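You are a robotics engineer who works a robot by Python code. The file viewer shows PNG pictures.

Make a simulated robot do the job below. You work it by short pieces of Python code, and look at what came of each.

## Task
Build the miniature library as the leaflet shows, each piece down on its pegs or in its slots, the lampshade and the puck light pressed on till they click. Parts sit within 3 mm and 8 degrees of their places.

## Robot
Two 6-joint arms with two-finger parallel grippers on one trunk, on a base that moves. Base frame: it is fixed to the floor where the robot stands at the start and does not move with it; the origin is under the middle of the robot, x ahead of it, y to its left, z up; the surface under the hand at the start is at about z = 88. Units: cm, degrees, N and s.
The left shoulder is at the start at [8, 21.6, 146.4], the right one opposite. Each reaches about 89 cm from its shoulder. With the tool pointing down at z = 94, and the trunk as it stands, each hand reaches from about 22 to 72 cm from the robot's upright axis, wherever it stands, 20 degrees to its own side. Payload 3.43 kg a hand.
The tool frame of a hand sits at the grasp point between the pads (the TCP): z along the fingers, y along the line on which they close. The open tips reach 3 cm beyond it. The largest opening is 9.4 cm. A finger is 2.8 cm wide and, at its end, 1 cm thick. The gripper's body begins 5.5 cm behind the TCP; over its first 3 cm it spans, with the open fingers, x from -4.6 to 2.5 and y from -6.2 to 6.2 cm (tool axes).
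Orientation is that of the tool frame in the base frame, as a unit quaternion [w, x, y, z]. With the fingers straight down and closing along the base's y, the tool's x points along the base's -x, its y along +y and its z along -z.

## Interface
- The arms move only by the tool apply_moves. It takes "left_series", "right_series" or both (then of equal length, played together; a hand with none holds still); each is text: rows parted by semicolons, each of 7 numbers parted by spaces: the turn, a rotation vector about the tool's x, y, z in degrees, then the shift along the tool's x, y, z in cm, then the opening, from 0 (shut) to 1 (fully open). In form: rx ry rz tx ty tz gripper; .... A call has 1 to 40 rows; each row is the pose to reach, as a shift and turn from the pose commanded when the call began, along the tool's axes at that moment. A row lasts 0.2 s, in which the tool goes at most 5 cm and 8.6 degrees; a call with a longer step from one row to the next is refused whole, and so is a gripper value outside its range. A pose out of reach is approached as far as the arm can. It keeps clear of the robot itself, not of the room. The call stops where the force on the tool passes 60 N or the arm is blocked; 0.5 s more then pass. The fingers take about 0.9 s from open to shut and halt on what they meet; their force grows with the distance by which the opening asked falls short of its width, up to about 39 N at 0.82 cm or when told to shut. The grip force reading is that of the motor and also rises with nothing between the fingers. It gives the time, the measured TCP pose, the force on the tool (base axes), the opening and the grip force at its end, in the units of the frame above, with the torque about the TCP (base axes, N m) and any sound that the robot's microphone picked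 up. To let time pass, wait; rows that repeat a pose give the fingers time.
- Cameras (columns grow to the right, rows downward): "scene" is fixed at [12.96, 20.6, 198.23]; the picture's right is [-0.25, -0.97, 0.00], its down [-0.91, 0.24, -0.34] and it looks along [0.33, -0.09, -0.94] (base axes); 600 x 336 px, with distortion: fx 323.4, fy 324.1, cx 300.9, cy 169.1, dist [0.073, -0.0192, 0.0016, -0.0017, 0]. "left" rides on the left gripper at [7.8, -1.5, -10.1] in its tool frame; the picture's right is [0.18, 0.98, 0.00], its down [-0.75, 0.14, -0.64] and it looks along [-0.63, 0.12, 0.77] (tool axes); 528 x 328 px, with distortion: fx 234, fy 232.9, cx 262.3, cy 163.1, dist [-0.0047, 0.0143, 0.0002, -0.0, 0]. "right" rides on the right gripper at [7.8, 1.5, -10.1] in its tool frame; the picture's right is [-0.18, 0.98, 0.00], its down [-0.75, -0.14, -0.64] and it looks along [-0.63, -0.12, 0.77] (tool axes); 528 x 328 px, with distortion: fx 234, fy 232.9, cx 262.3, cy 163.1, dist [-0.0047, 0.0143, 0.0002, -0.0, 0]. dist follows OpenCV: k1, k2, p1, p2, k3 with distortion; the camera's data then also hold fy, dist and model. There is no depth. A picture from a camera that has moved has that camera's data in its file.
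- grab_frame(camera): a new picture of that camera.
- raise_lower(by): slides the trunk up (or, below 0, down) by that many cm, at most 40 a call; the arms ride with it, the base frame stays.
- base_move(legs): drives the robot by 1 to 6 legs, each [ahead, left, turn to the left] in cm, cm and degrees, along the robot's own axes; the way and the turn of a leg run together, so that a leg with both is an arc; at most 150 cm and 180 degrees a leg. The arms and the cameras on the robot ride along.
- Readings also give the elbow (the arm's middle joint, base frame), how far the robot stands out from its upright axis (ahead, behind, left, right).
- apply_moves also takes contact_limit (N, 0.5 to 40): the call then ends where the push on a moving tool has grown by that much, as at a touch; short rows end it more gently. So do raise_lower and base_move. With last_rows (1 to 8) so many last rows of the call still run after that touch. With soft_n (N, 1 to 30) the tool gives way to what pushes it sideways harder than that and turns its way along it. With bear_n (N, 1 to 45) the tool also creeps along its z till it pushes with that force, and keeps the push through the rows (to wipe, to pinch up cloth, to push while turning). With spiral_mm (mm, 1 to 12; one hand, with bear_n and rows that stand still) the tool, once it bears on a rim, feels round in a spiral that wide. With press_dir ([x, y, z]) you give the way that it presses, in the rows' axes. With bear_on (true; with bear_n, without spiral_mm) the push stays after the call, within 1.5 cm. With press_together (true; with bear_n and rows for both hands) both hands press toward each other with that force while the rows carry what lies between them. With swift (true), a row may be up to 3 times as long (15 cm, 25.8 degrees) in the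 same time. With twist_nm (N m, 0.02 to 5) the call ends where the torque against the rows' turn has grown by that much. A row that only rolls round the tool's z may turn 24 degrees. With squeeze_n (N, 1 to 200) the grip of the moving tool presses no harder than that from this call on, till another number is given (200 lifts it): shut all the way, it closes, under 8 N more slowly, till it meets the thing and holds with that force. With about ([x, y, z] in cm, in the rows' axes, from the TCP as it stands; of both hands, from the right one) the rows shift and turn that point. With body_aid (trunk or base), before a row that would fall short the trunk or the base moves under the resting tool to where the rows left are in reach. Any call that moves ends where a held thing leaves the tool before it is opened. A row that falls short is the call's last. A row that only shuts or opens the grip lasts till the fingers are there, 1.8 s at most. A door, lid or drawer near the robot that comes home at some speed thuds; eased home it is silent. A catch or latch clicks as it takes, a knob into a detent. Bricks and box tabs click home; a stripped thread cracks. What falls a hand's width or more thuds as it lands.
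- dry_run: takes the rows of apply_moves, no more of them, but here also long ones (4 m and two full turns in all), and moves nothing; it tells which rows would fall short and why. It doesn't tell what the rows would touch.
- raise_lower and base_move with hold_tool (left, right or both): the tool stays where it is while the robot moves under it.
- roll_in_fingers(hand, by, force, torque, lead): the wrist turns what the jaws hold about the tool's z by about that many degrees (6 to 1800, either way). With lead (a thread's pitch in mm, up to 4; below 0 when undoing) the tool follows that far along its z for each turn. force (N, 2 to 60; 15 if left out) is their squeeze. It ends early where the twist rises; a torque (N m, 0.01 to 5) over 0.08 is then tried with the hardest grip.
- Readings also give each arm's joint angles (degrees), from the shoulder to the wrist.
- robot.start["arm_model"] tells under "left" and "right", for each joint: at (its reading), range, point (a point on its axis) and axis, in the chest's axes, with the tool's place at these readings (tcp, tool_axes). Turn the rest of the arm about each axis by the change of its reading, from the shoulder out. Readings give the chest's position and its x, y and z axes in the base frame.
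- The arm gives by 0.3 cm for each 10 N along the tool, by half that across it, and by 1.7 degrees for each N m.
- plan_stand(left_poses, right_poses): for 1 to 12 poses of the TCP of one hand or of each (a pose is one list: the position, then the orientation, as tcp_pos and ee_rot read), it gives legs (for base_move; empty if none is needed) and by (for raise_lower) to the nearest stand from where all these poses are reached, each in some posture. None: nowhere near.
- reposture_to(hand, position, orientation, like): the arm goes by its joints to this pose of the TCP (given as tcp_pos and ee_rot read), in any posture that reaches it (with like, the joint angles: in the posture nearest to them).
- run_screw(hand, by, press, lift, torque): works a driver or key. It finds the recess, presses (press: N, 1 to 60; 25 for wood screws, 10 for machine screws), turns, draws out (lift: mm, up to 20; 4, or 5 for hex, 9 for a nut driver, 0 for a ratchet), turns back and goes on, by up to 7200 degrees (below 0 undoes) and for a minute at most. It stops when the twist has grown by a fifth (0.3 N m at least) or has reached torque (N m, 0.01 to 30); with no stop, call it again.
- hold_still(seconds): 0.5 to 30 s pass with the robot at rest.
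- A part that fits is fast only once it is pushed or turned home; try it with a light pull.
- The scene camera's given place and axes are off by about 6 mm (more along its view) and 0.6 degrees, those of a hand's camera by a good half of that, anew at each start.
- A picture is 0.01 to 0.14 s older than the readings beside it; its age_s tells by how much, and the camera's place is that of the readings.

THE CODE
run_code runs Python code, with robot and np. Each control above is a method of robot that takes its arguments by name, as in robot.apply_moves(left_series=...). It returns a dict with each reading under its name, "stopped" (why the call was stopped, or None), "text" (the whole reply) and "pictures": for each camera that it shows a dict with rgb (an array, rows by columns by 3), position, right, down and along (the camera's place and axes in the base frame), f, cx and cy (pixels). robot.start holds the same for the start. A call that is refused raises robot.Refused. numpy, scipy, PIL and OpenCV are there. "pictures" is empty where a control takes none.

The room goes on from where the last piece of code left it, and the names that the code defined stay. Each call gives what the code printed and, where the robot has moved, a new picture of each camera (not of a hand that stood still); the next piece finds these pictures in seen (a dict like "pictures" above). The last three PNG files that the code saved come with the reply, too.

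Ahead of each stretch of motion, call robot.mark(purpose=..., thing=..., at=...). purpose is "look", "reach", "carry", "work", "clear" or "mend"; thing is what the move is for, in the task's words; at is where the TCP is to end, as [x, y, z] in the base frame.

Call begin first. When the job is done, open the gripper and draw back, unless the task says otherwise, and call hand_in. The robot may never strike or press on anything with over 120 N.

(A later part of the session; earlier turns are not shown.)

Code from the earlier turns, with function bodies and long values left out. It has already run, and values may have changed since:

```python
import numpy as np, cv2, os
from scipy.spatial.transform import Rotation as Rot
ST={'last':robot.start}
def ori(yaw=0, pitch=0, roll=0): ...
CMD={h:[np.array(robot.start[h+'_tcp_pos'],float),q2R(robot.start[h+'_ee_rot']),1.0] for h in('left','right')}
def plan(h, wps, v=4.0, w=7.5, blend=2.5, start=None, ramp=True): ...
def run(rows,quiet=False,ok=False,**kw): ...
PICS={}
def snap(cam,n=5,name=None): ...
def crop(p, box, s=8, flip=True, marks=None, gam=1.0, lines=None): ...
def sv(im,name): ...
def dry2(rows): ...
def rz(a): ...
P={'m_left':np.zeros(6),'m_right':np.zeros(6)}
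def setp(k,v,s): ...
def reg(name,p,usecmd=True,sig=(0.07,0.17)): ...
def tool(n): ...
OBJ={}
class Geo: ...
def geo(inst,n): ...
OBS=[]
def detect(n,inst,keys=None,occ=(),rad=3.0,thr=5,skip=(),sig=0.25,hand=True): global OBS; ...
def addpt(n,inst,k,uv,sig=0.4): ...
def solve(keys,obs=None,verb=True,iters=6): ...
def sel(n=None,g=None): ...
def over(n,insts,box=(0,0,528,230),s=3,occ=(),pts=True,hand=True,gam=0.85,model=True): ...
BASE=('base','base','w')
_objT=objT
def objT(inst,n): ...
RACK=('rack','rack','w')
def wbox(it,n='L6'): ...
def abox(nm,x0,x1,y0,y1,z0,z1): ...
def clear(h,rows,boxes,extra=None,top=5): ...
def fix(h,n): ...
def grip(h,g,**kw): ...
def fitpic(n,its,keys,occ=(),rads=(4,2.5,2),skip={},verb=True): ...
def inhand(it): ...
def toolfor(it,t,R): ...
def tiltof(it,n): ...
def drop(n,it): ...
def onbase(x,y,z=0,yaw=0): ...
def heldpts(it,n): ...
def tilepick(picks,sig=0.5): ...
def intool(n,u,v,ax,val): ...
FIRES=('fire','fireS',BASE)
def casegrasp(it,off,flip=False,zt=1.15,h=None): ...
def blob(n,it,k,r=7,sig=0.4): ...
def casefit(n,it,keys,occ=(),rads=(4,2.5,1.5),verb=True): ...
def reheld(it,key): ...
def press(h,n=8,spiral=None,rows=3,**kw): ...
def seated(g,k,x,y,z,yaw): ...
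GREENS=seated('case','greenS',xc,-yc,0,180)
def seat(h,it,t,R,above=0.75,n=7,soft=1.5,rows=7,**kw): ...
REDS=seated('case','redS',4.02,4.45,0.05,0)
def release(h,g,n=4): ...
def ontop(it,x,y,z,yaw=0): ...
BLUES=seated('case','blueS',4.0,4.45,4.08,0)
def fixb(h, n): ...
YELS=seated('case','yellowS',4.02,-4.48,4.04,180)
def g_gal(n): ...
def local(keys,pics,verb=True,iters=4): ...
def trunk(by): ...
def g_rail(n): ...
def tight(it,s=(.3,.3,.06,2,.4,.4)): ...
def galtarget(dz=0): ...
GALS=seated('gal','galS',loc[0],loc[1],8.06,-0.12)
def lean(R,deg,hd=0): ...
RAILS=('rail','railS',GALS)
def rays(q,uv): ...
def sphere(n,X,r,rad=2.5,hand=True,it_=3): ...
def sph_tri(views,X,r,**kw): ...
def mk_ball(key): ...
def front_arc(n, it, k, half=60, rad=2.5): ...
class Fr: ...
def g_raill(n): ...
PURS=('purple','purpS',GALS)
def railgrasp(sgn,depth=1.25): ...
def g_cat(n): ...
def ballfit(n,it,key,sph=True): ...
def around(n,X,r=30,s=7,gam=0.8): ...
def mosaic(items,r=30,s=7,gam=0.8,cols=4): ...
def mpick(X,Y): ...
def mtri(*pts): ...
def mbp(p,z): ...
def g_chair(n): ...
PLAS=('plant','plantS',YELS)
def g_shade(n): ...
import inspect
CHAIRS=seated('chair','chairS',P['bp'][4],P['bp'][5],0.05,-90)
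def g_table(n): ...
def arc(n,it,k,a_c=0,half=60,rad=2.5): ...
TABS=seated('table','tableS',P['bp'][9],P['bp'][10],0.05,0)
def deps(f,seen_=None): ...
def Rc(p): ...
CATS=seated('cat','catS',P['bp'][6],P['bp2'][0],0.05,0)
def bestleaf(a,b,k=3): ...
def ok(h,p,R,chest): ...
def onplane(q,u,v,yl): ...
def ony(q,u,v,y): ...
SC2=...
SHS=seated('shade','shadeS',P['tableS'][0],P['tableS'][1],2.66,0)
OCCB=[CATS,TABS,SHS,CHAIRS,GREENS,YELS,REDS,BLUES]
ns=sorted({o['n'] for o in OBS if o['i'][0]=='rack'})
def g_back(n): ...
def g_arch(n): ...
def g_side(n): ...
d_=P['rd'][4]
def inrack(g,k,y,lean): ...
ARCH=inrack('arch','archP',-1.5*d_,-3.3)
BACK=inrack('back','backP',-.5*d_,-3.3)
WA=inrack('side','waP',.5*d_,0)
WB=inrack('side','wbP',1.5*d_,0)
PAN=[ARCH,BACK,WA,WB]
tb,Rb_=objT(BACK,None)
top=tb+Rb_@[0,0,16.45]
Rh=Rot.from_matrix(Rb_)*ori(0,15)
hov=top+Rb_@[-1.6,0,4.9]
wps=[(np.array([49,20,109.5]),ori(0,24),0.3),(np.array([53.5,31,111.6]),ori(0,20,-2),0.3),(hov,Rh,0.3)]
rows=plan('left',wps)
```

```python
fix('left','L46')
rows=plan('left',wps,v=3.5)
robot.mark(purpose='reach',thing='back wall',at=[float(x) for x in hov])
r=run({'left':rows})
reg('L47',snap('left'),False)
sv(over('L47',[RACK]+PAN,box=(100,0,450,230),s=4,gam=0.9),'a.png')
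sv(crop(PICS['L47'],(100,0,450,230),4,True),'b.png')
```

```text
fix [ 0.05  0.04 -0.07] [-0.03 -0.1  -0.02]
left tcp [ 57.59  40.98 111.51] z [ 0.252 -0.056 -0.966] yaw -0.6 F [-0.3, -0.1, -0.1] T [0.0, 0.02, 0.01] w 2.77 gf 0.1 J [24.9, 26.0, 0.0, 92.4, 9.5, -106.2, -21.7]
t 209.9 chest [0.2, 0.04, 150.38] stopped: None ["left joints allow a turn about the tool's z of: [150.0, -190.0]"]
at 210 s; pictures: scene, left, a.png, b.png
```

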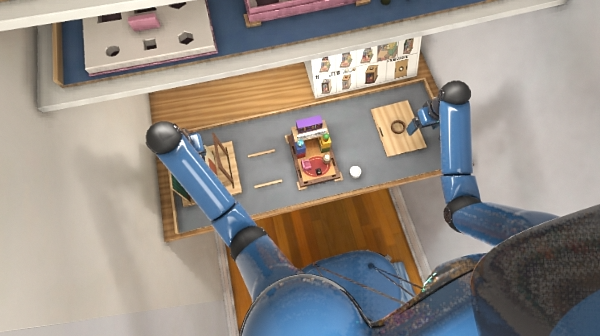

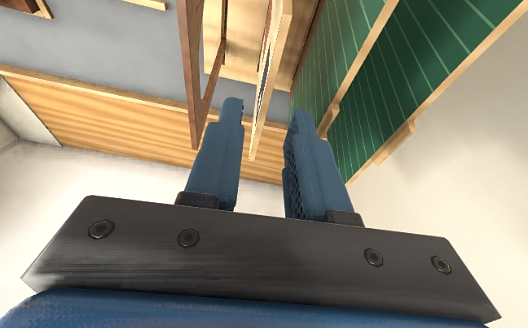

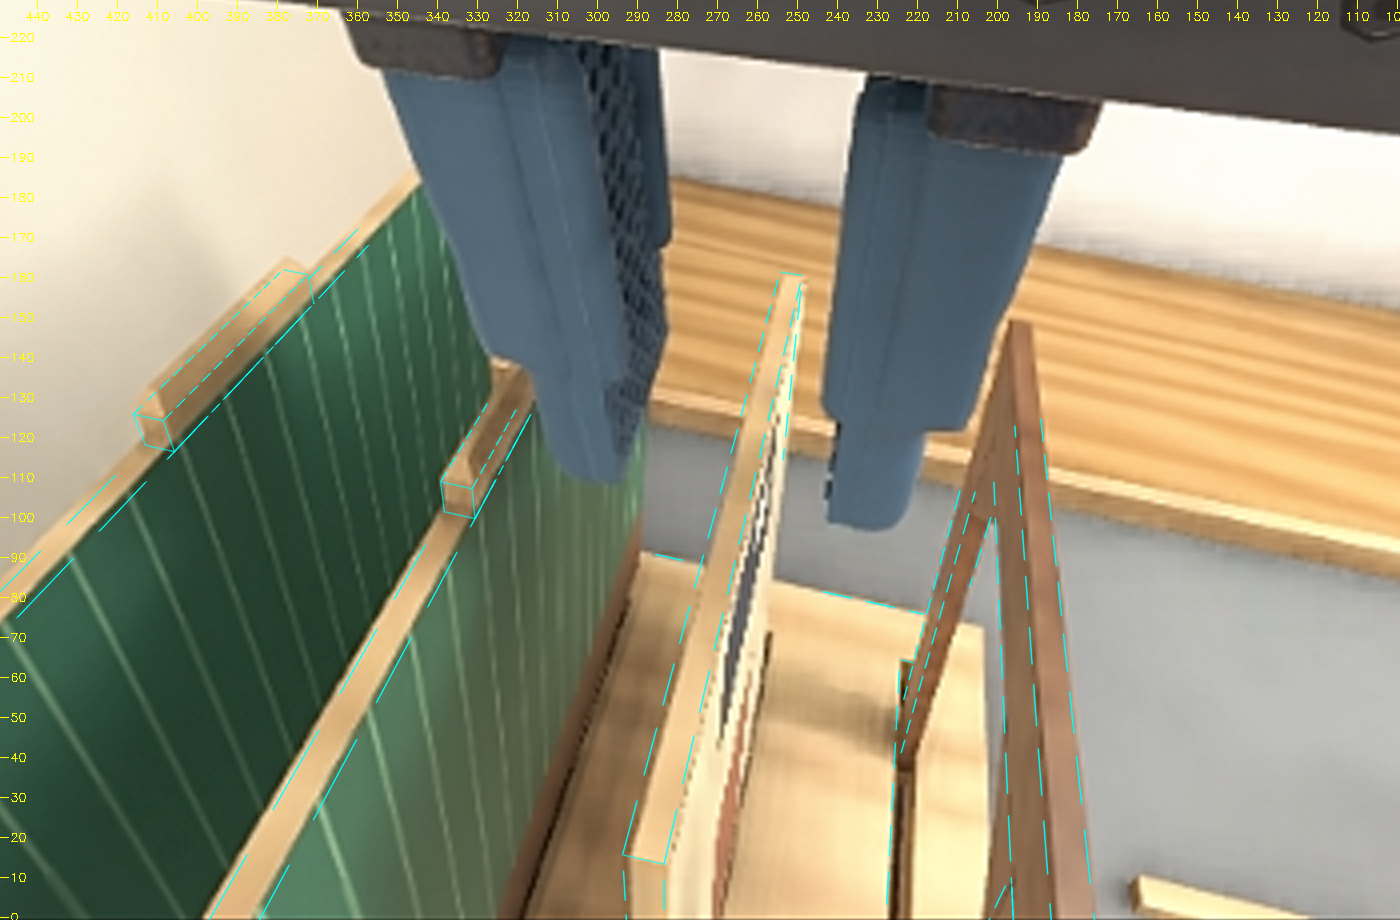

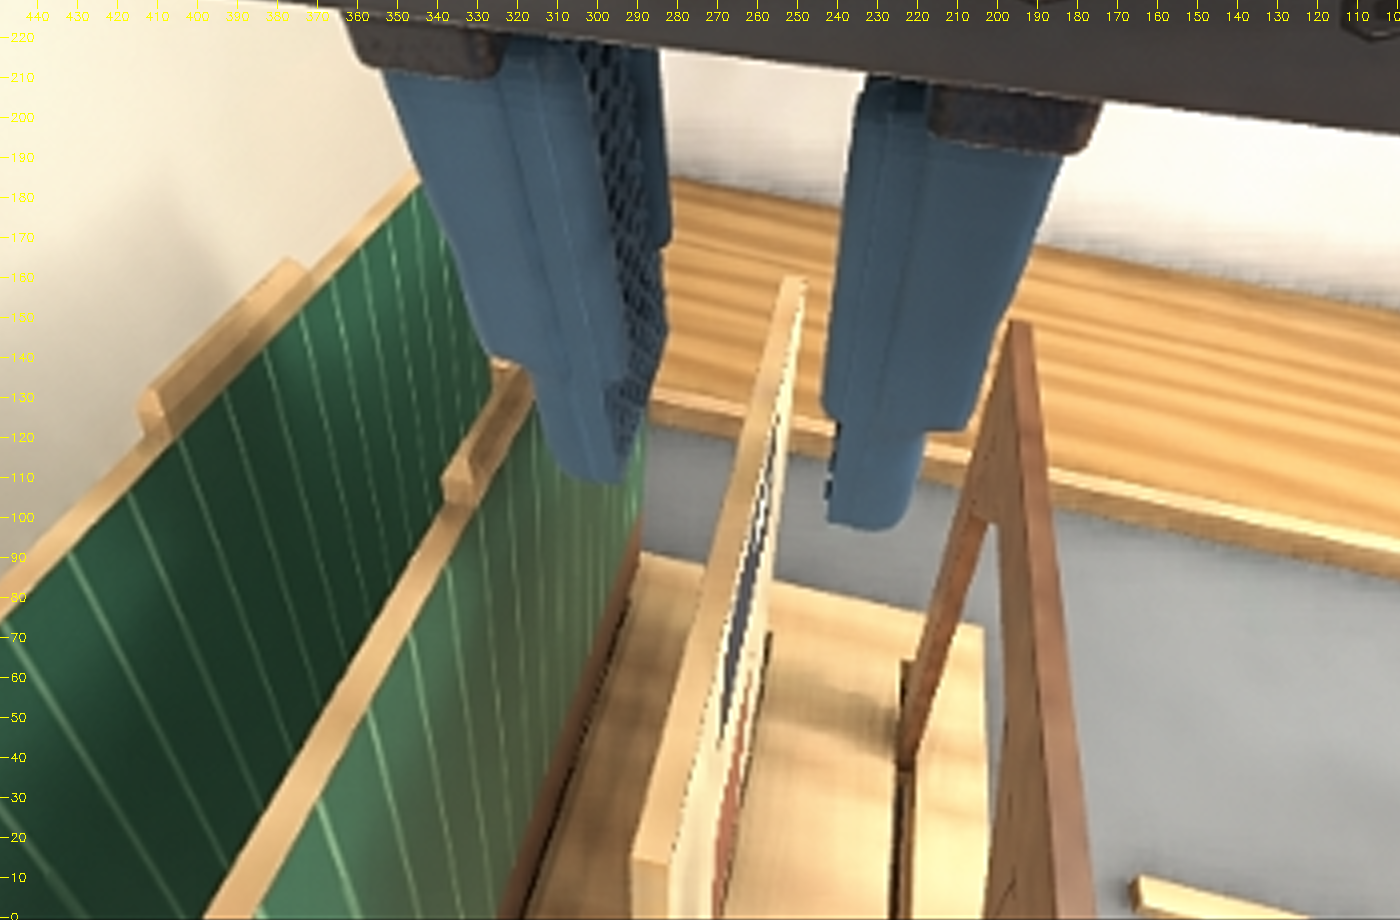

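```python
def g_rack(n):
    g=Geo();a,b,s,w,d=P['rd']; g.box('o',-a,a,-b,b,P['zf'][0]-P['rack'][2],0)
    for i,y in enumerate((-1.5*d,-.5*d,.5*d,1.5*d)):
        if i<2 or ST.get('rk4'): g.rect('s%d'%i,-s,s,y-w,y+w,0)
    return g
OBJ['rack']=g_rack
def keysof(it,skip=()): 
    g=geo(it,None); ks=[]
    for a in vars(g).values():
        if isinstance(a,dict): ks+=[k for k in a if not k.startswith(tuple(skip))]
    return ks
print(vars(geo(BACK,None)).keys(),keysof(BACK))
```

```text
dict_keys(['L', 'B', 'C', 'Pt', 'Cn']) ['bx00', 'by00', 'bz00', 'bx01', 'by01', 'bz01', 'bx10', 'by10', 'bz10', 'bx11', 'by11', 'bz11', 'tx00', 'ty00', 'tz00', 'tx01', 'ty01', 'tz01', 'tx10', 'ty10', 'tz10', 'tx11', 'ty11', 'tz11', 'b000', 'b001', 'b010', 'b011', 'b100', 'b101', 'b110', 'b111', 't000', 't001', 't010', 't011', 't100', 't101', 't110', 't111']
at 210 s; pictures: none, as the robot has not moved
```

```python
def edges(it): return list(geo(it,None).L.keys()) if isinstance(geo(it,None).L,dict) else None
def pk(it,rack=True):
    ks=edges(it); ks=[k for k in ks if k[0] not in 'st'] if rack else ks
    if rack and it[0]=='back': ks=[k for k in ks if k not in('bx00','bx10','by00','by10')]
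    if it[0]=='arch': ks=[k for k in ks if not (k[0] in 'pq' and k[1] in 'xy')]
    if it[0]=='side': ks=[k for k in ks if k not in('ux00','ux10','uy00','uy10')]
    return ks
ns=['L47','L46','L45','L38','L39','L10','L11','L6']
for rad in (3.5,2,1.5):
    detect('L47',RACK,occ=PAN,rad=rad)
    for n in ns:
        for it in PAN: detect(n,it,keys=pk(it),occ=[x for x in PAN if x is not it],rad=rad)
    solve(['archP','backP','waP','wbP','wd','ad','sdw','p_L47'],sel(ns,['arch','back','side'])+sel(['L47'],['rack']),verb=rad==1.5,iters=4)
sv(over('L47',[RACK]+PAN,box=(170,0,430,200),s=5.5,gam=0.9),'a.png')
sv(np.hstack([over('L10',PAN,box=(290,60,528,328),s=3,gam=0.8),over('L46',PAN,box=(380,60,528,328),s=3,gam=0.8),over('L38',PAN,box=(380,60,528,328),s=3,gam=0.8)]),'b.png')
```

```text
rms 0.40 med 0.18 n 3358
  archP [-0.09, -7.48, -0.06, 0.0, -3.01, 0.04] +- [0.0, 0.01, 0.16, 0.02, 0.04, 0.05]
  backP [-0.14, -2.51, -0.03, -0.01, -3.04, -0.04] +- [0.01, 0.01, 0.16, 0.04, 0.07, 0.08]
  waP [0.1, 2.47, 0.01, -0.16, -0.46, -0.29] +- [0.05, 0.01, 0.01, 0.05, 0.1, 0.08]
  wbP [0.07, 7.61, -0.0, 0.06, -0.28, -0.05] +- [0.05, 0.02, 0.01, 0.12, 0.12, 0.1]
  wd [6.11, 16.37, 0.25, 1.2, 3.0] +- [0.0, 0.17, 0.0, 0.3, 0.1]
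  ad [6.09, 16.39, 0.24, 1.2, 1.62, 1.99, 4.5, 5.7] +- [0.0, 0.16, 0.0, 0.3, 0.01, 0.01, 0.1, 0.1]
  sdw [9.22, 16.48, 0.25, 1.2, 2.11, 0.56, -5.5, 4.0, 1.5] +- [0.05, 0.06, 0.0, 0.3, 0.01, 0.01, 0.1, 0.1, 0.1]
  p_L47 [-0.15, 0.04, -0.04, 0.08, -0.38, -0.13] +- [0.03, 0.02, 0.03, 0.05, 0.07, 0.05]
at 210 s; pictures: a.png, b.png
```

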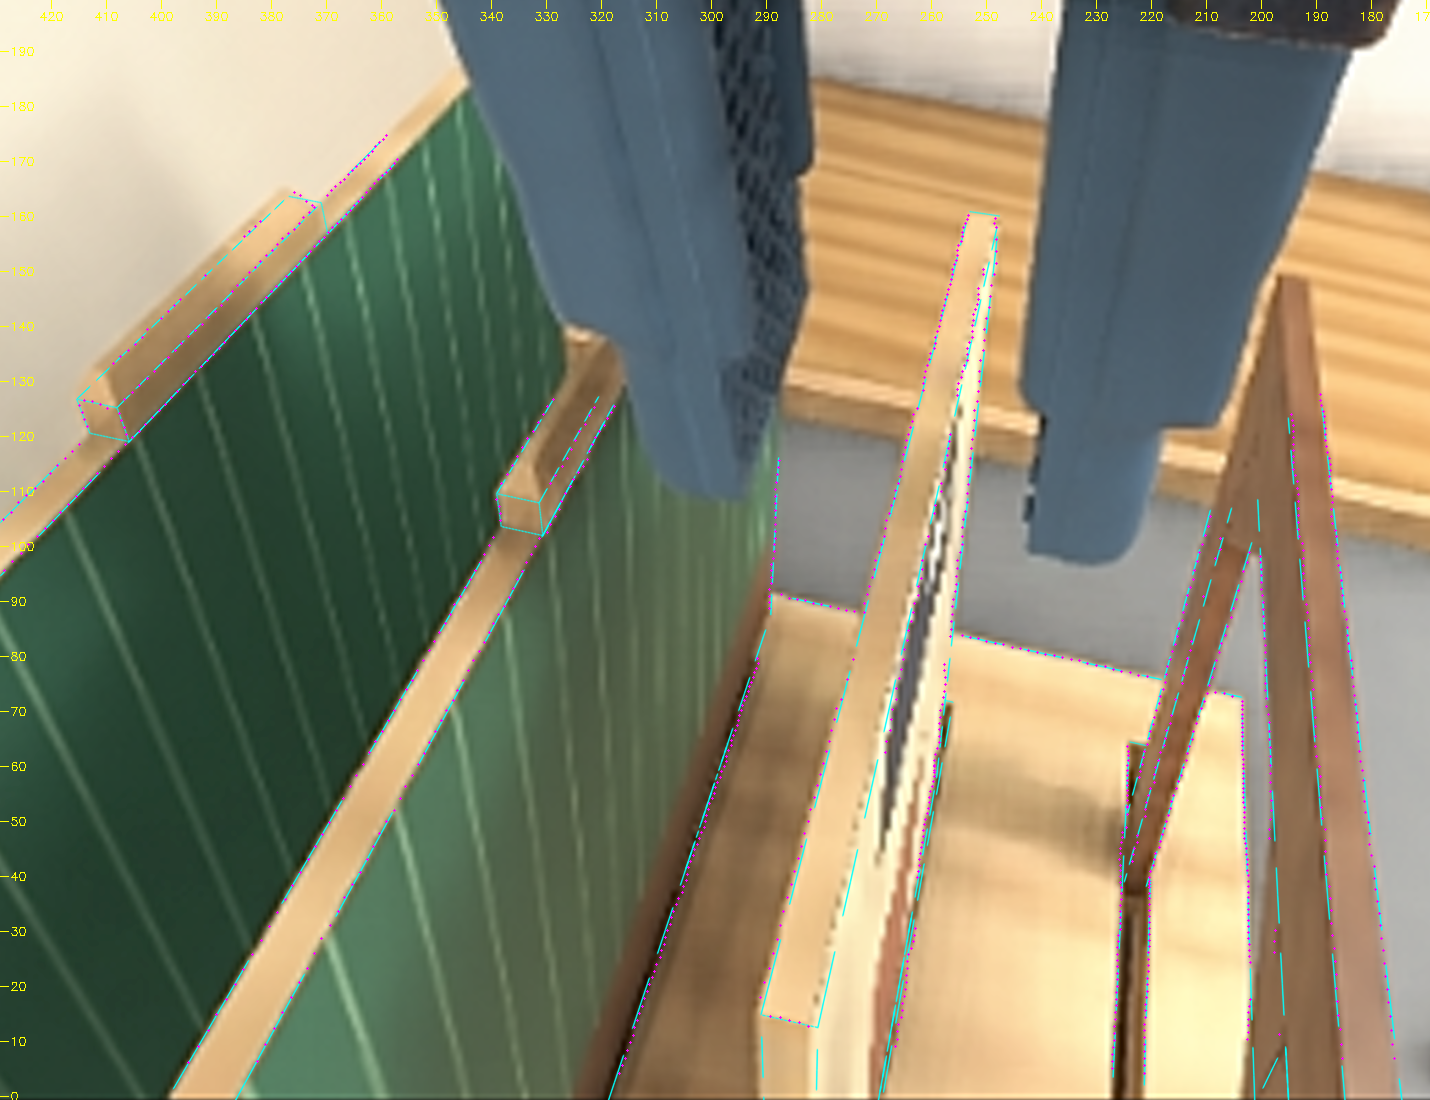

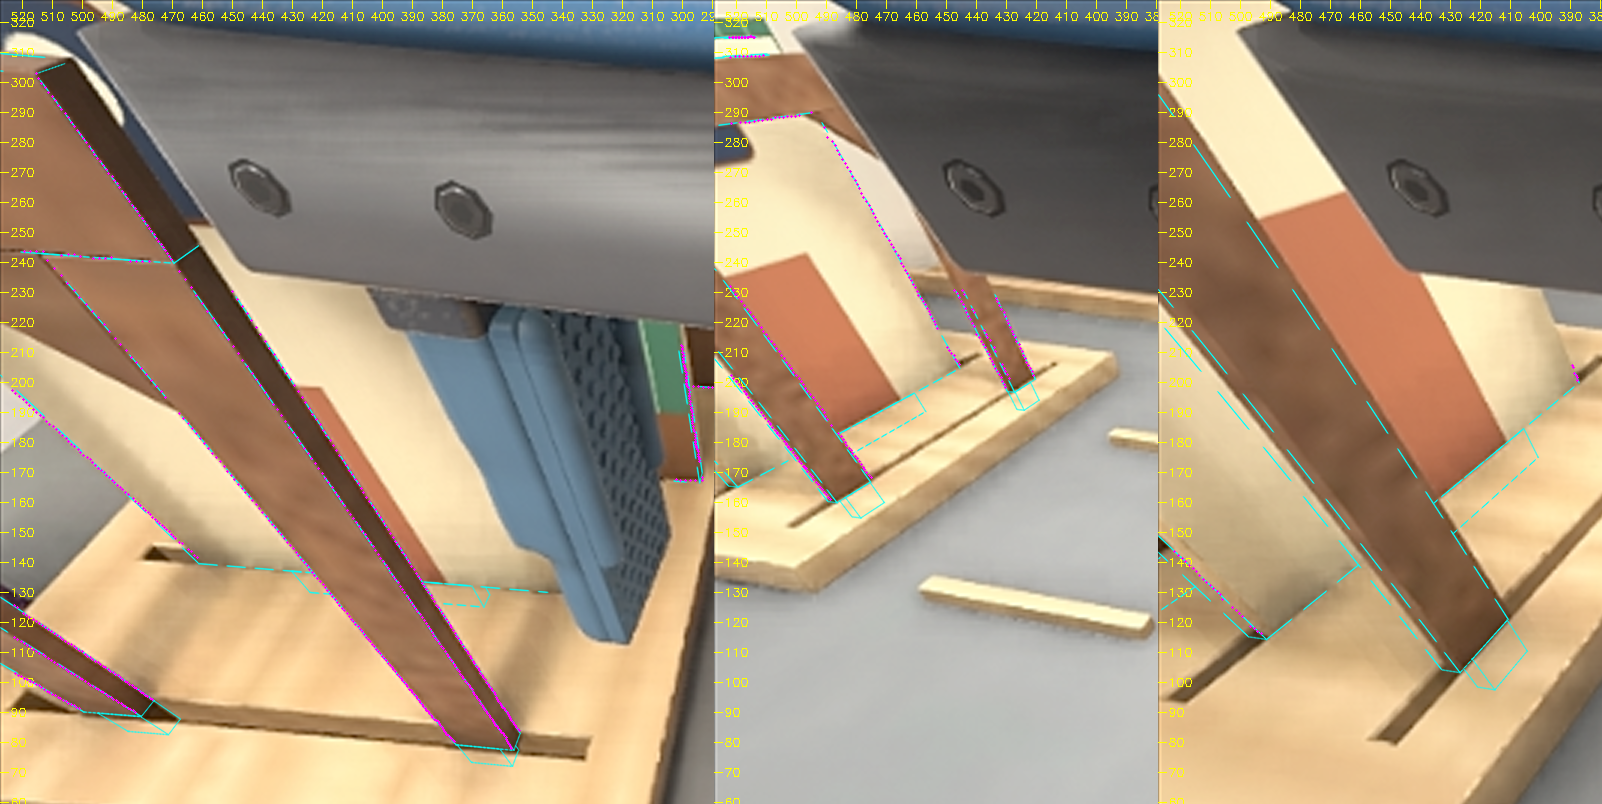

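```python
sv(np.hstack([over('L6',[WA,WB,BACK,RACK],box=(240,105,375,225),s=6,gam=0.8),over('L7',[WA,WB,BACK,RACK],box=(300,130,420,250),s=6,gam=0.8)]),'a.png')
print(P['bd'].round(3))
```

```text
[ 8.998  8.262  5.938 10.479  9.74   7.283  6.055  6.658 -7.458 -4.283
  2.037  5.15  -5.937 -2.823  3.528  6.693 -9.841 -9.21   4.445  5.776
  8.603  9.135  3.076 -4.684  3.799  4.987]
at 210 s; pictures: a.png
```

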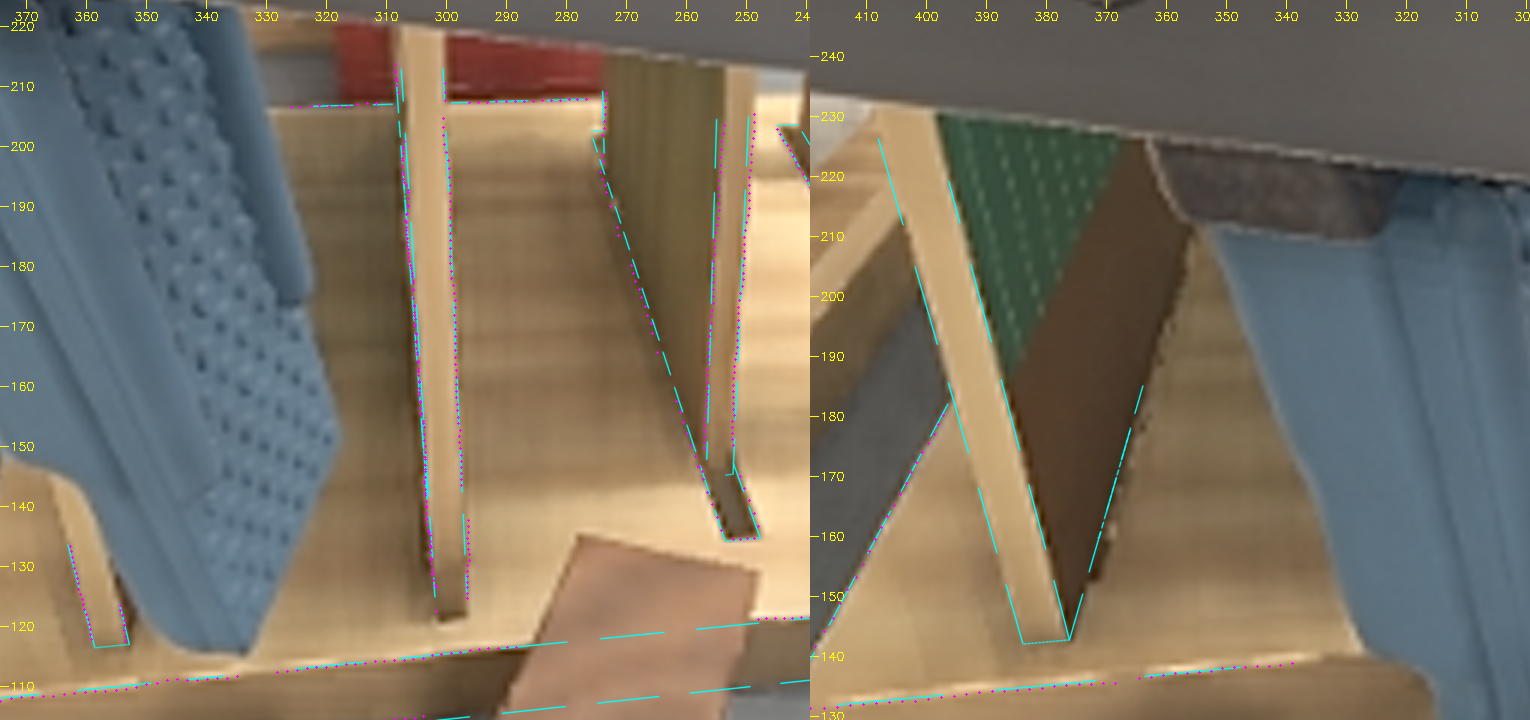

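```python
tb,Rb_=objT(BACK,None); top=tb+Rb_@[0,0,P['wd'][1]]
Rg=Rot.from_matrix(Rb_)*ori(0,15); pg=top-1.3*Rg.apply([0,0,1.]); print(pg)
fix('left','L47')
rows=plan('left',[(pg+Rb_@[-0.3,0,2.2],Rg,0.22),(pg,Rg,0.2)],v=1.6,blend=1.0)
clear('left',rows,sum([wbox(x) for x in PAN],[]),top=4); assert dry2({'left':rows})
robot.mark(purpose='reach',thing='back wall',at=[float(x) for x in pg])
r=run({'left':rows},contact_limit=5)
reg('L48',snap('left'),False)
sv(over('L48',[RACK]+PAN,box=(170,0,430,220),s=5,gam=0.9),'a.png')
```

```text
[ 58.59950913  40.89224422 107.80381158]
fix [ 0.01 -0.03 -0.04] [ 0.16  0.01 -0.03]
[('tip-', 'backP', 0.69), ('tip+', 'backP', 0.69), ('fing-', 'backP', 0.69), ('fing+', 'backP', 0.69)]
left tcp [ 58.78  40.97 107.68] z [ 0.25  -0.056 -0.967] yaw -0.6 F [-0.2, 0.6, -0.5] T [-0.01, 0.02, 0.0] w 1.87 gf 0.1 J [24.1, 25.7, 0.0, 85.9, 9.0, -99.4, -22.1]
t 212.0 chest [0.2, 0.05, 150.38] stopped: None ["left joints allow a turn about the tool's z of: [150.0, -190.0]"]
at 212 s; pictures: scene, left, a.png
```

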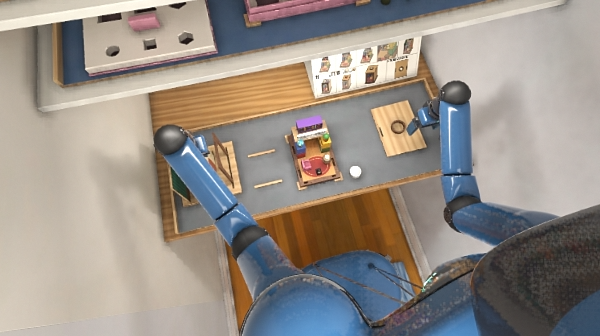

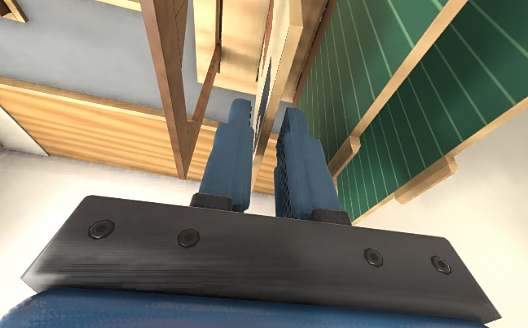

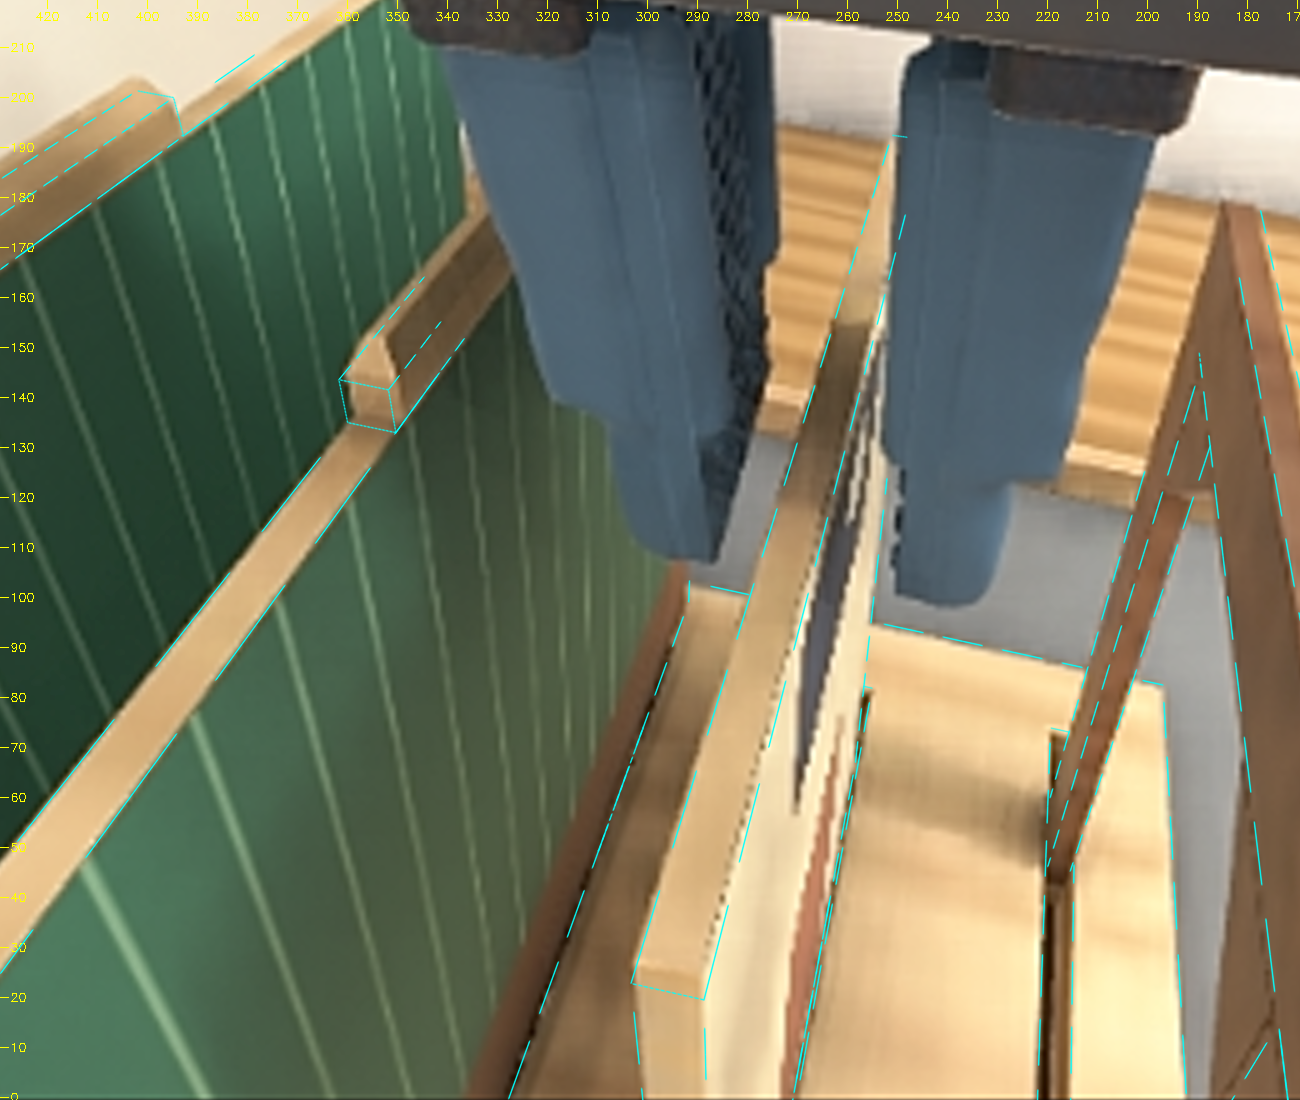

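```python
ns=['L48','L47','L46','L45','L38','L39','L10','L11','L6','L7']
def fitrack(new,its,keys=('archP','backP','waP','wbP','wd','ad','sdw'),allp=None):
    for rad in (2.5,1.5):
        for n in new:
            detect(n,RACK,occ=its,rad=rad)
            for it in its: detect(n,it,keys=pk(it),occ=[x for x in its if x is not it],rad=rad)
        solve(list(keys)+['p_'+n for n in (allp or new)],sel(ns,['arch','back','side'])+sel(allp or new,['rack']),verb=rad==1.5,iters=4)
for it in (WB,): detect('L7',it,keys=pk(it),occ=[WA],rad=2)
addpt('L6',WA,'b000',(296.7,121.2),0.5); addpt('L6',WA,'b010',(301.5,120.6),0.5)
fitrack(['L48'],PAN,allp=['L48','L47'])
r=grip('left',0.0,squeeze_n=30)
reg('L49',snap('left'),False)
for rad in (2.5,1.5):
    detect('L49',RACK,occ=PAN,rad=rad)
    for it in (ARCH,WA,WB): detect('L49',it,keys=pk(it),occ=[x for x in PAN if x is not it],rad=rad)
    solve(['p_L49'],sel(['L49']),verb=rad==1.5)
sv(over('L49',[RACK]+PAN,box=(200,0,370,220),s=5,gam=0.9),'a.png')
```

```text
rms 0.40 med 0.17 n 4775
  archP [-0.08, -7.48, -0.06, 0.01, -3.01, 0.03] +- [0.0, 0.01, 0.16, 0.02, 0.03, 0.04]
  backP [-0.15, -2.51, -0.04, -0.06, -3.15, 0.12] +- [0.01, 0.01, 0.16, 0.04, 0.05, 0.05]
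  waP [0.02, 2.48, 0.0, -0.14, -0.34, -0.24] +- [0.02, 0.01, 0.01, 0.04, 0.06, 0.07]
  wbP [0.0, 7.56, 0.0, 0.06, -0.22, -0.11] +- [0.02, 0.01, 0.01, 0.1, 0.08, 0.09]
  wd [6.1, 16.39, 0.24, 1.2, 3.0] +- [0.0, 0.16, 0.0, 0.3, 0.1]
  ad [6.09, 16.39, 0.24, 1.2, 1.62, 1.99, 4.5, 5.7] +- [0.0, 0.16, 0.0, 0.3, 0.01, 0.01, 0.1, 0.1]
  sdw [9.3, 16.56, 0.25, 1.2, 2.03, 0.56, -5.5, 4.0, 1.5] +- [0.02, 0.03, 0.0, 0.3, 0.01, 0.01, 0.1, 0.1, 0.1]
  p_L48 [-0.09, -0.01, 0.06, 0.04, -0.35, -0.06] +- [0.01, 0.01, 0.02, 0.04, 0.05, 0.04]
  p_L47 [-0.09, 0.05, -0.03, 0.04, -0.26, -0.09] +- [0.02, 0.01, 0.02, 0.04, 0.05, 0.04]
left tcp [ 58.73  40.97 107.66] z [ 0.256 -0.056 -0.965] yaw -0.6 F [1.6, 0.7, 0.5] T [0.01, -0.11, 0.01] w 0.38 gf 39.7 J [24.2, 25.5, 0.0, 86.2, 9.1, -99.3, -22.2]
t 213.8 chest [0.2, 0.03, 150.38] stopped: None ["left joints allow a turn about the tool's z of: [150.0, -190.0]"]
rms 0.33 med 0.17 n 1199
  p_L49 [-0.12, -0.05, 0.04, -0.04, -0.23, -0.08] +- [0.0, 0.0, 0.0, 0.02, 0.04, 0.03]
at 214 s; pictures: scene, left, a.png
```

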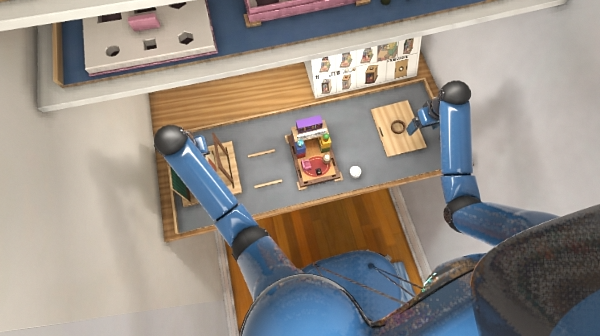

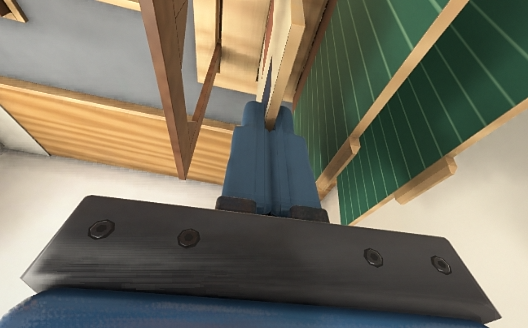

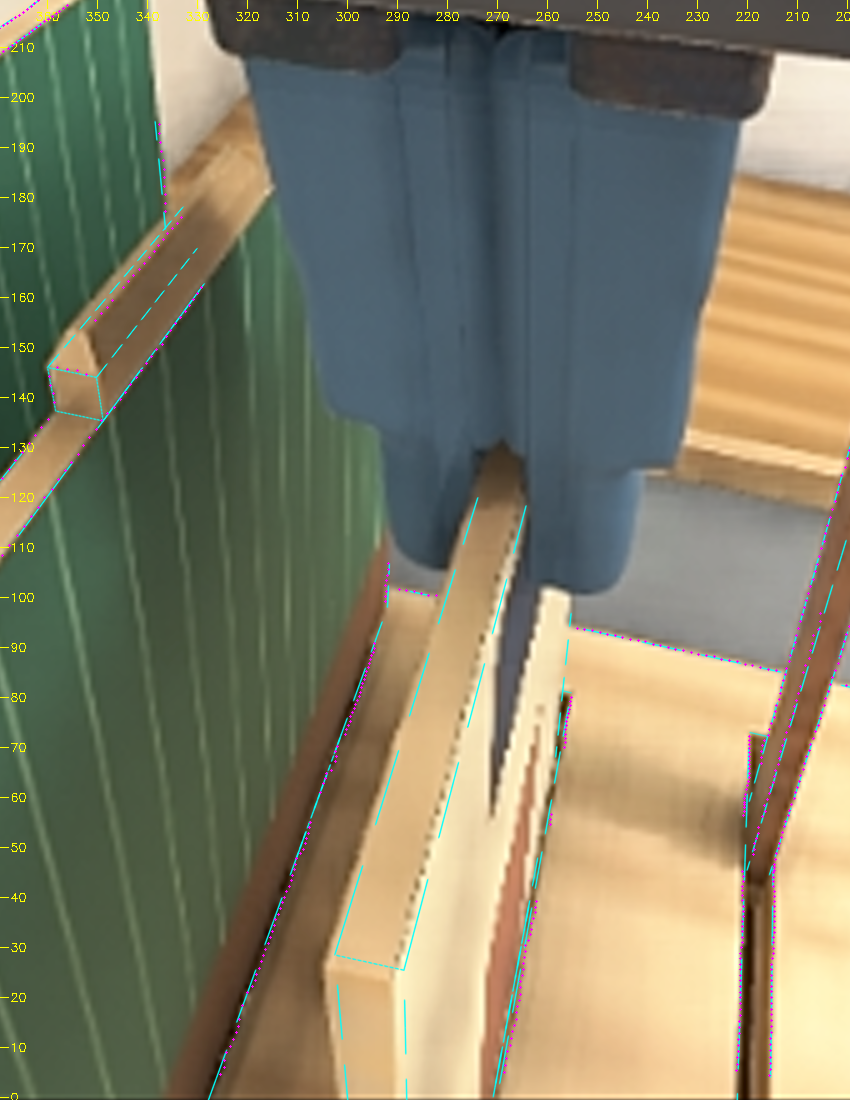

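```python
def heldflat(n,it,key,H):
    # a flat panel between the pads: its plane is the tool's xz plane; x, z and the turn in that plane come from how it stood
    a,B=tool(n); t,R=objT(it,n); top=B.T@(t+R@[0,0,H]-a); up=B.T@R[:,2]; up[1]=0; up/=np.linalg.norm(up); ex=B.T@R[:,0]
    ey=np.array([0,np.sign((B.T@R[:,1])[1]),0.]); B0=np.array([np.cross(ey,up),ey,up]).T; top[1]=0; ti=top-H*up
    print('off plane: top %.2f'%(B.T@(t+R@[0,0,H]-a))[1],'tilt',np.degrees((B.T@R)[1,[0,2]]).round(2))
    setp(key,[*(B0.T@ti),0,0,0],[.1,.15,.08,.3,.5,.25]); return (it[0],key,('held',B0))
BH=heldflat('L49',BACK,'backH',P['wd'][1]); print(inhand(BH))
fix('left','L49')
xs=(P['bd'][20]+P['bd'][21])/2+0.01
tB,RB=onbase(xs,0,0,-90); pB,RtB=toolfor(BH,tB,RB); print(pB,RtB.apply([0,0,1.]))
p0,R0_,_=CMD['left']; up=objT(BH,'L49')[1][:,2]
wps=[(p0+2.5*up,None,None),(np.array([66,40.6,110.2]),ori(-0.8,15),None),(np.array([72.7,40.0,110.2]),ori(-4,15),None),(np.array([72.2,30,110.2]),ori(-35,15),None),(np.array([69.3,16,110.1]),ori(-80,15),None),(pB+[1.8,0,1.9],RtB,None)]
rows=plan('left',wps,v=3.2,w=7,blend=1.2); print(len(rows),dry2({'left':rows}))
OB=SC2+sum([wbox(x) for x in (ARCH,WA,WB)],[])+abox('rack',49,69.2,32.3,52.6,88,90.25)
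clear('left',rows[2:],OB,heldpts(BH,'L49'),top=8)
print([np.round(r_[0],1).tolist() for r_ in rows[:5]])
```

```text
off plane: top -0.07 tilt [-0.12  0.02]
(array([ 4.26072717,  0.        , 17.06592884]), array([[-0.96510682,  0.        , -0.2618565 ],
       [ 0.        ,  1.        ,  0.        ],
       [ 0.2618565 ,  0.        , -0.96510682]]))
fix [ 0.03  0.09 -0.05] [-0.09 -0.02  0.07]
[ 64.84233036   5.17126788 108.10685944] [-0.00300591 -0.26183925 -0.96510682]
22 True
[('held', 'base', 0.99), ('held', 'rim', 1.11), ('held', 'rack', 1.16), ('held', 'archP', 1.96), ('held', 'fireS', 2.04), ('held', 'galS', 2.1), ('held', 'purpS', 2.16), ('held', 'blueS', 2.2)]
[[58.6, 41.0, 108.7], [59.6, 41.1, 110.2], [62.7, 40.8, 110.2], [65.8, 40.6, 110.2], [68.9, 40.3, 110.2]]
at 214 s; pictures: scene
```

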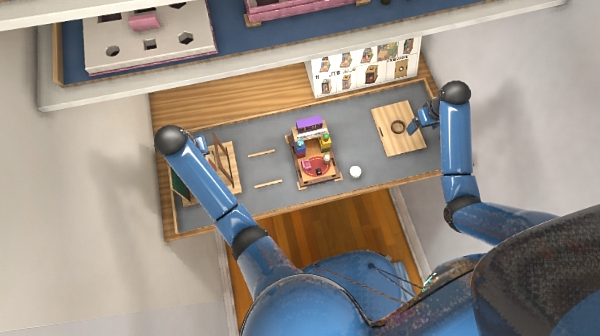

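```python
lift=[(p0+z*up,R0_,0.0) for z in (0.35,0.9,1.5,2.1)]
rows=lift+plan('left',wps,v=3.0,w=6.5,blend=1.2,start=lift[-1]); print(len(rows)); assert dry2({'left':rows})
robot.mark(purpose='carry',thing='back wall',at=[float(x) for x in pB])
r=run({'left':rows})
reg('L50',snap('left'),False)
STACK=[FIRES,GREENS,YELS,REDS,BLUES,GALS,PURS,RAILS]
sv(over('L50',[BH,BASE]+STACK,box=(120,0,400,200),s=5,gam=0.8),'a.png')
```

```text
27
left tcp [ 66.77   5.   109.9 ] z [-0.011 -0.259 -0.966] yaw -90.7 F [0.1, -0.7, -0.5] T [0.0, 0.04, 0.01] w 0.38 gf 39.2 J [-10.9, 44.5, 0.0, 56.7, 15.1, -98.8, -77.4]
t 219.5 chest [0.21, 0.02, 150.38] stopped: None ["left joints allow a turn about the tool's z of: [90.0, -250.0]"]
at 220 s; pictures: scene, left, a.png
```

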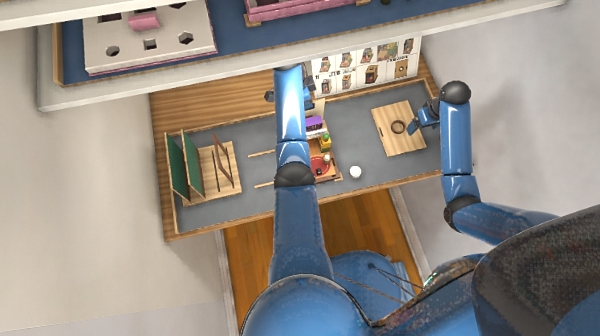

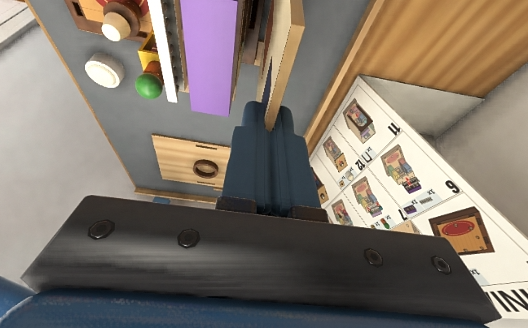

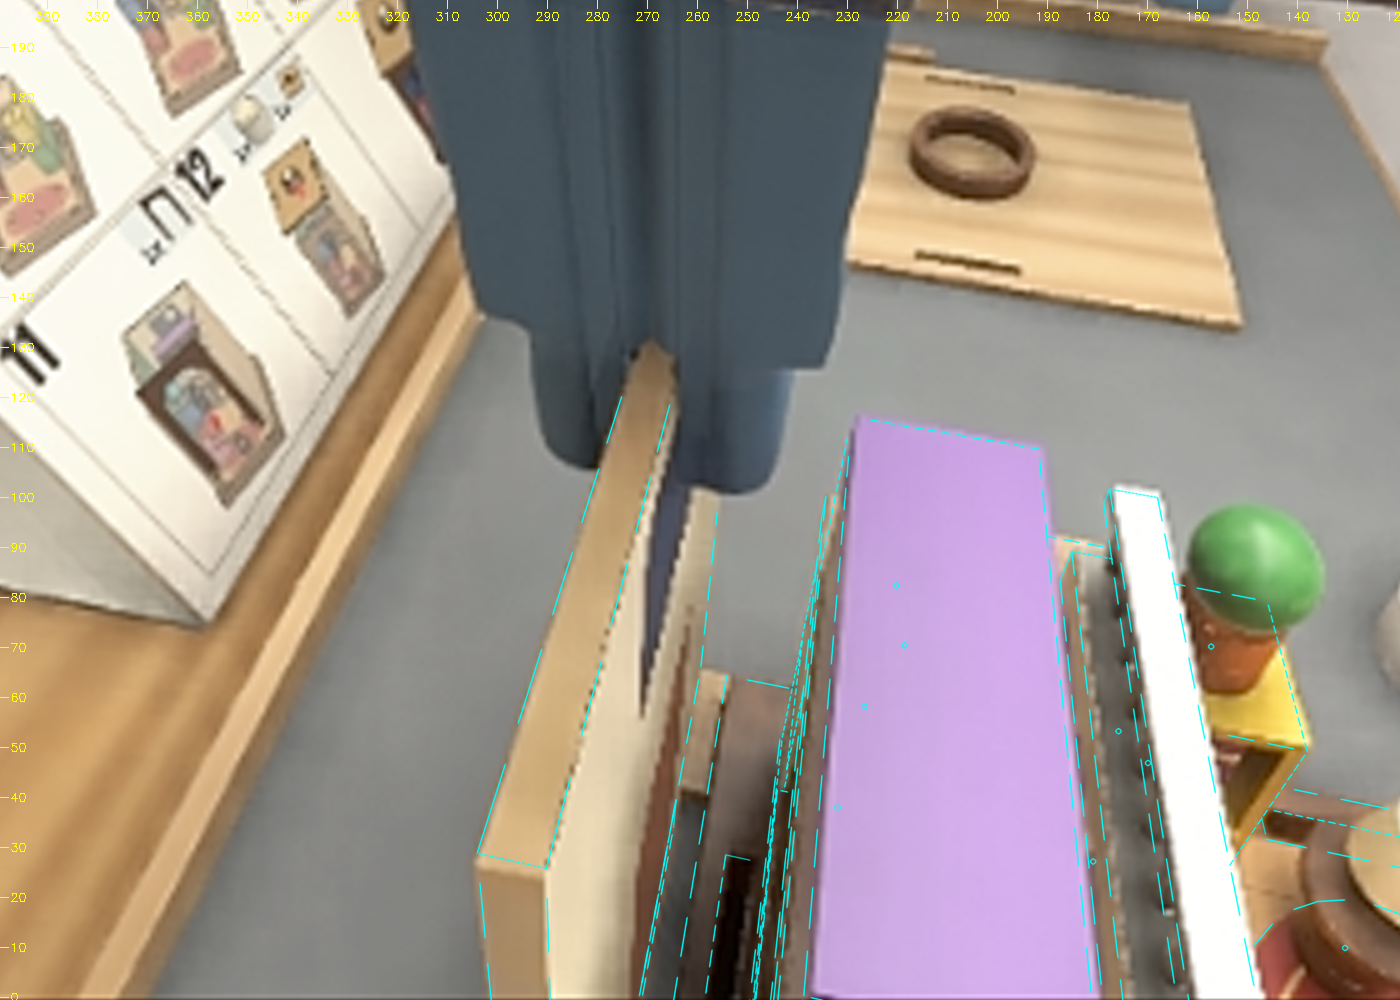

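```python
fitpic('L50',[BASE,PURS,RAILS,YELS],['p_L50'],occ=[BH,CATS,TABS,SHS,GALS,GREENS,PLAS,CHAIRS],rads=(2.5,2,1.5))
for rad in (2,1.5):
    detect('L50',BH,keys=[k for k in edges(BH) if k[0]=='b'],rad=rad); solve(['backH'],sel(['L50'],['back']),verb=rad==1.5)
print(tiltof(BH,'L50'),tB)
a=over('L50',[BH,BASE],box=(235,0,285,80),s=13,gam=0.6,occ=[PURS,GALS]); b=crop(PICS['L50'],(235,0,285,80),13,True,gam=0.6)
sv(np.hstack([a,b]),'a.png')
```

```text
rms 0.39 med 0.21 n 692
  p_L50 [0.09, 0.14, -0.04, -0.26, 0.08, 0.1] +- [0.01, 0.02, 0.01, 0.06, 0.03, 0.05]
rms 0.31 med 0.23 n 158
  backH [0.28, -0.05, -17.63, -0.02, -0.15, 0.07] +- [0.06, 0.01, 0.06, 0.09, 0.08, 0.18]
(array([66.56,  4.82, 92.28]), 'yaw -90.7', 'lean(x,y)', array([0.8, 0. ])) [64.83823494  4.81452381 90.52071603]
at 220 s; pictures: a.png
```

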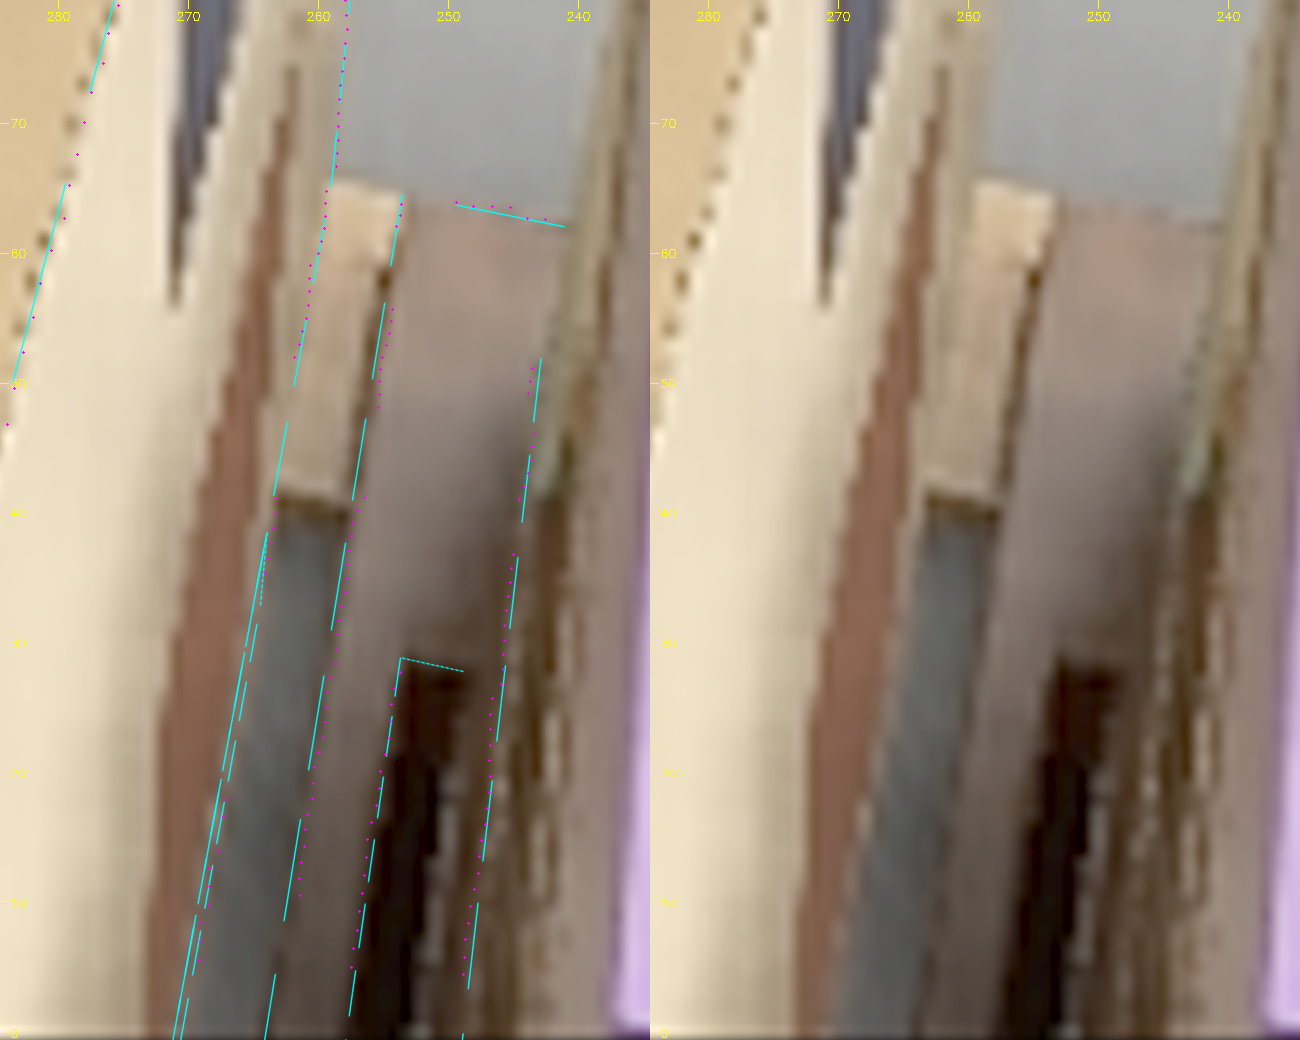

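```python
fix('left','L50')
tB,RB=onbase(8.84,0,0,-90)
r=seat('left',BH,tB,RB,above=1.6,n=3.5,soft=1.5,rows=11)
reg('L51',snap('left'),False)
fitpic('L51',[BASE,PURS,RAILS,YELS],['p_L51'],occ=[BH,CATS,TABS,SHS,GALS,GREENS,PLAS,CHAIRS],rads=(2.5,2,1.5))
print(tiltof(BH,'L51'),tB)
sv(over('L51',[BH,BASE,PURS,RAILS],box=(130,0,330,150),s=6,gam=0.7,occ=[GALS]),'a.png')
```

```text
fix [ 0.16 -0.05 -0.1 ] [-0.09  0.62 -0.01]
left tcp [ 64.69   5.14 108.6 ] z [ 0.001 -0.255 -0.967] yaw -90.8 F [-0.2, 0.5, 0.1] T [0.04, 0.09, -0.01] w 0.38 gf 38.8 J [-11.4, 39.6, 0.0, 63.4, 14.7, -99.7, -76.7]
t 223.1 chest [0.2, 0.04, 150.38] stopped: None ["left joints allow a turn about the tool's z of: [90.0, -240.0]"]
height over seat 0.45 xy [-0.12  0.03]
rms 0.43 med 0.24 n 728
  p_L51 [0.12, -0.05, -0.04, 0.03, 0.18, 0.21] +- [0.01, 0.01, 0.02, 0.05, 0.03, 0.05]
(array([64.78,  4.96, 90.88]), 'yaw -90.6', 'lean(x,y)', array([ 0.1, -0.5])) [64.79919978  4.81497193 90.52071603]
at 223 s; pictures: scene, left, a.png
```

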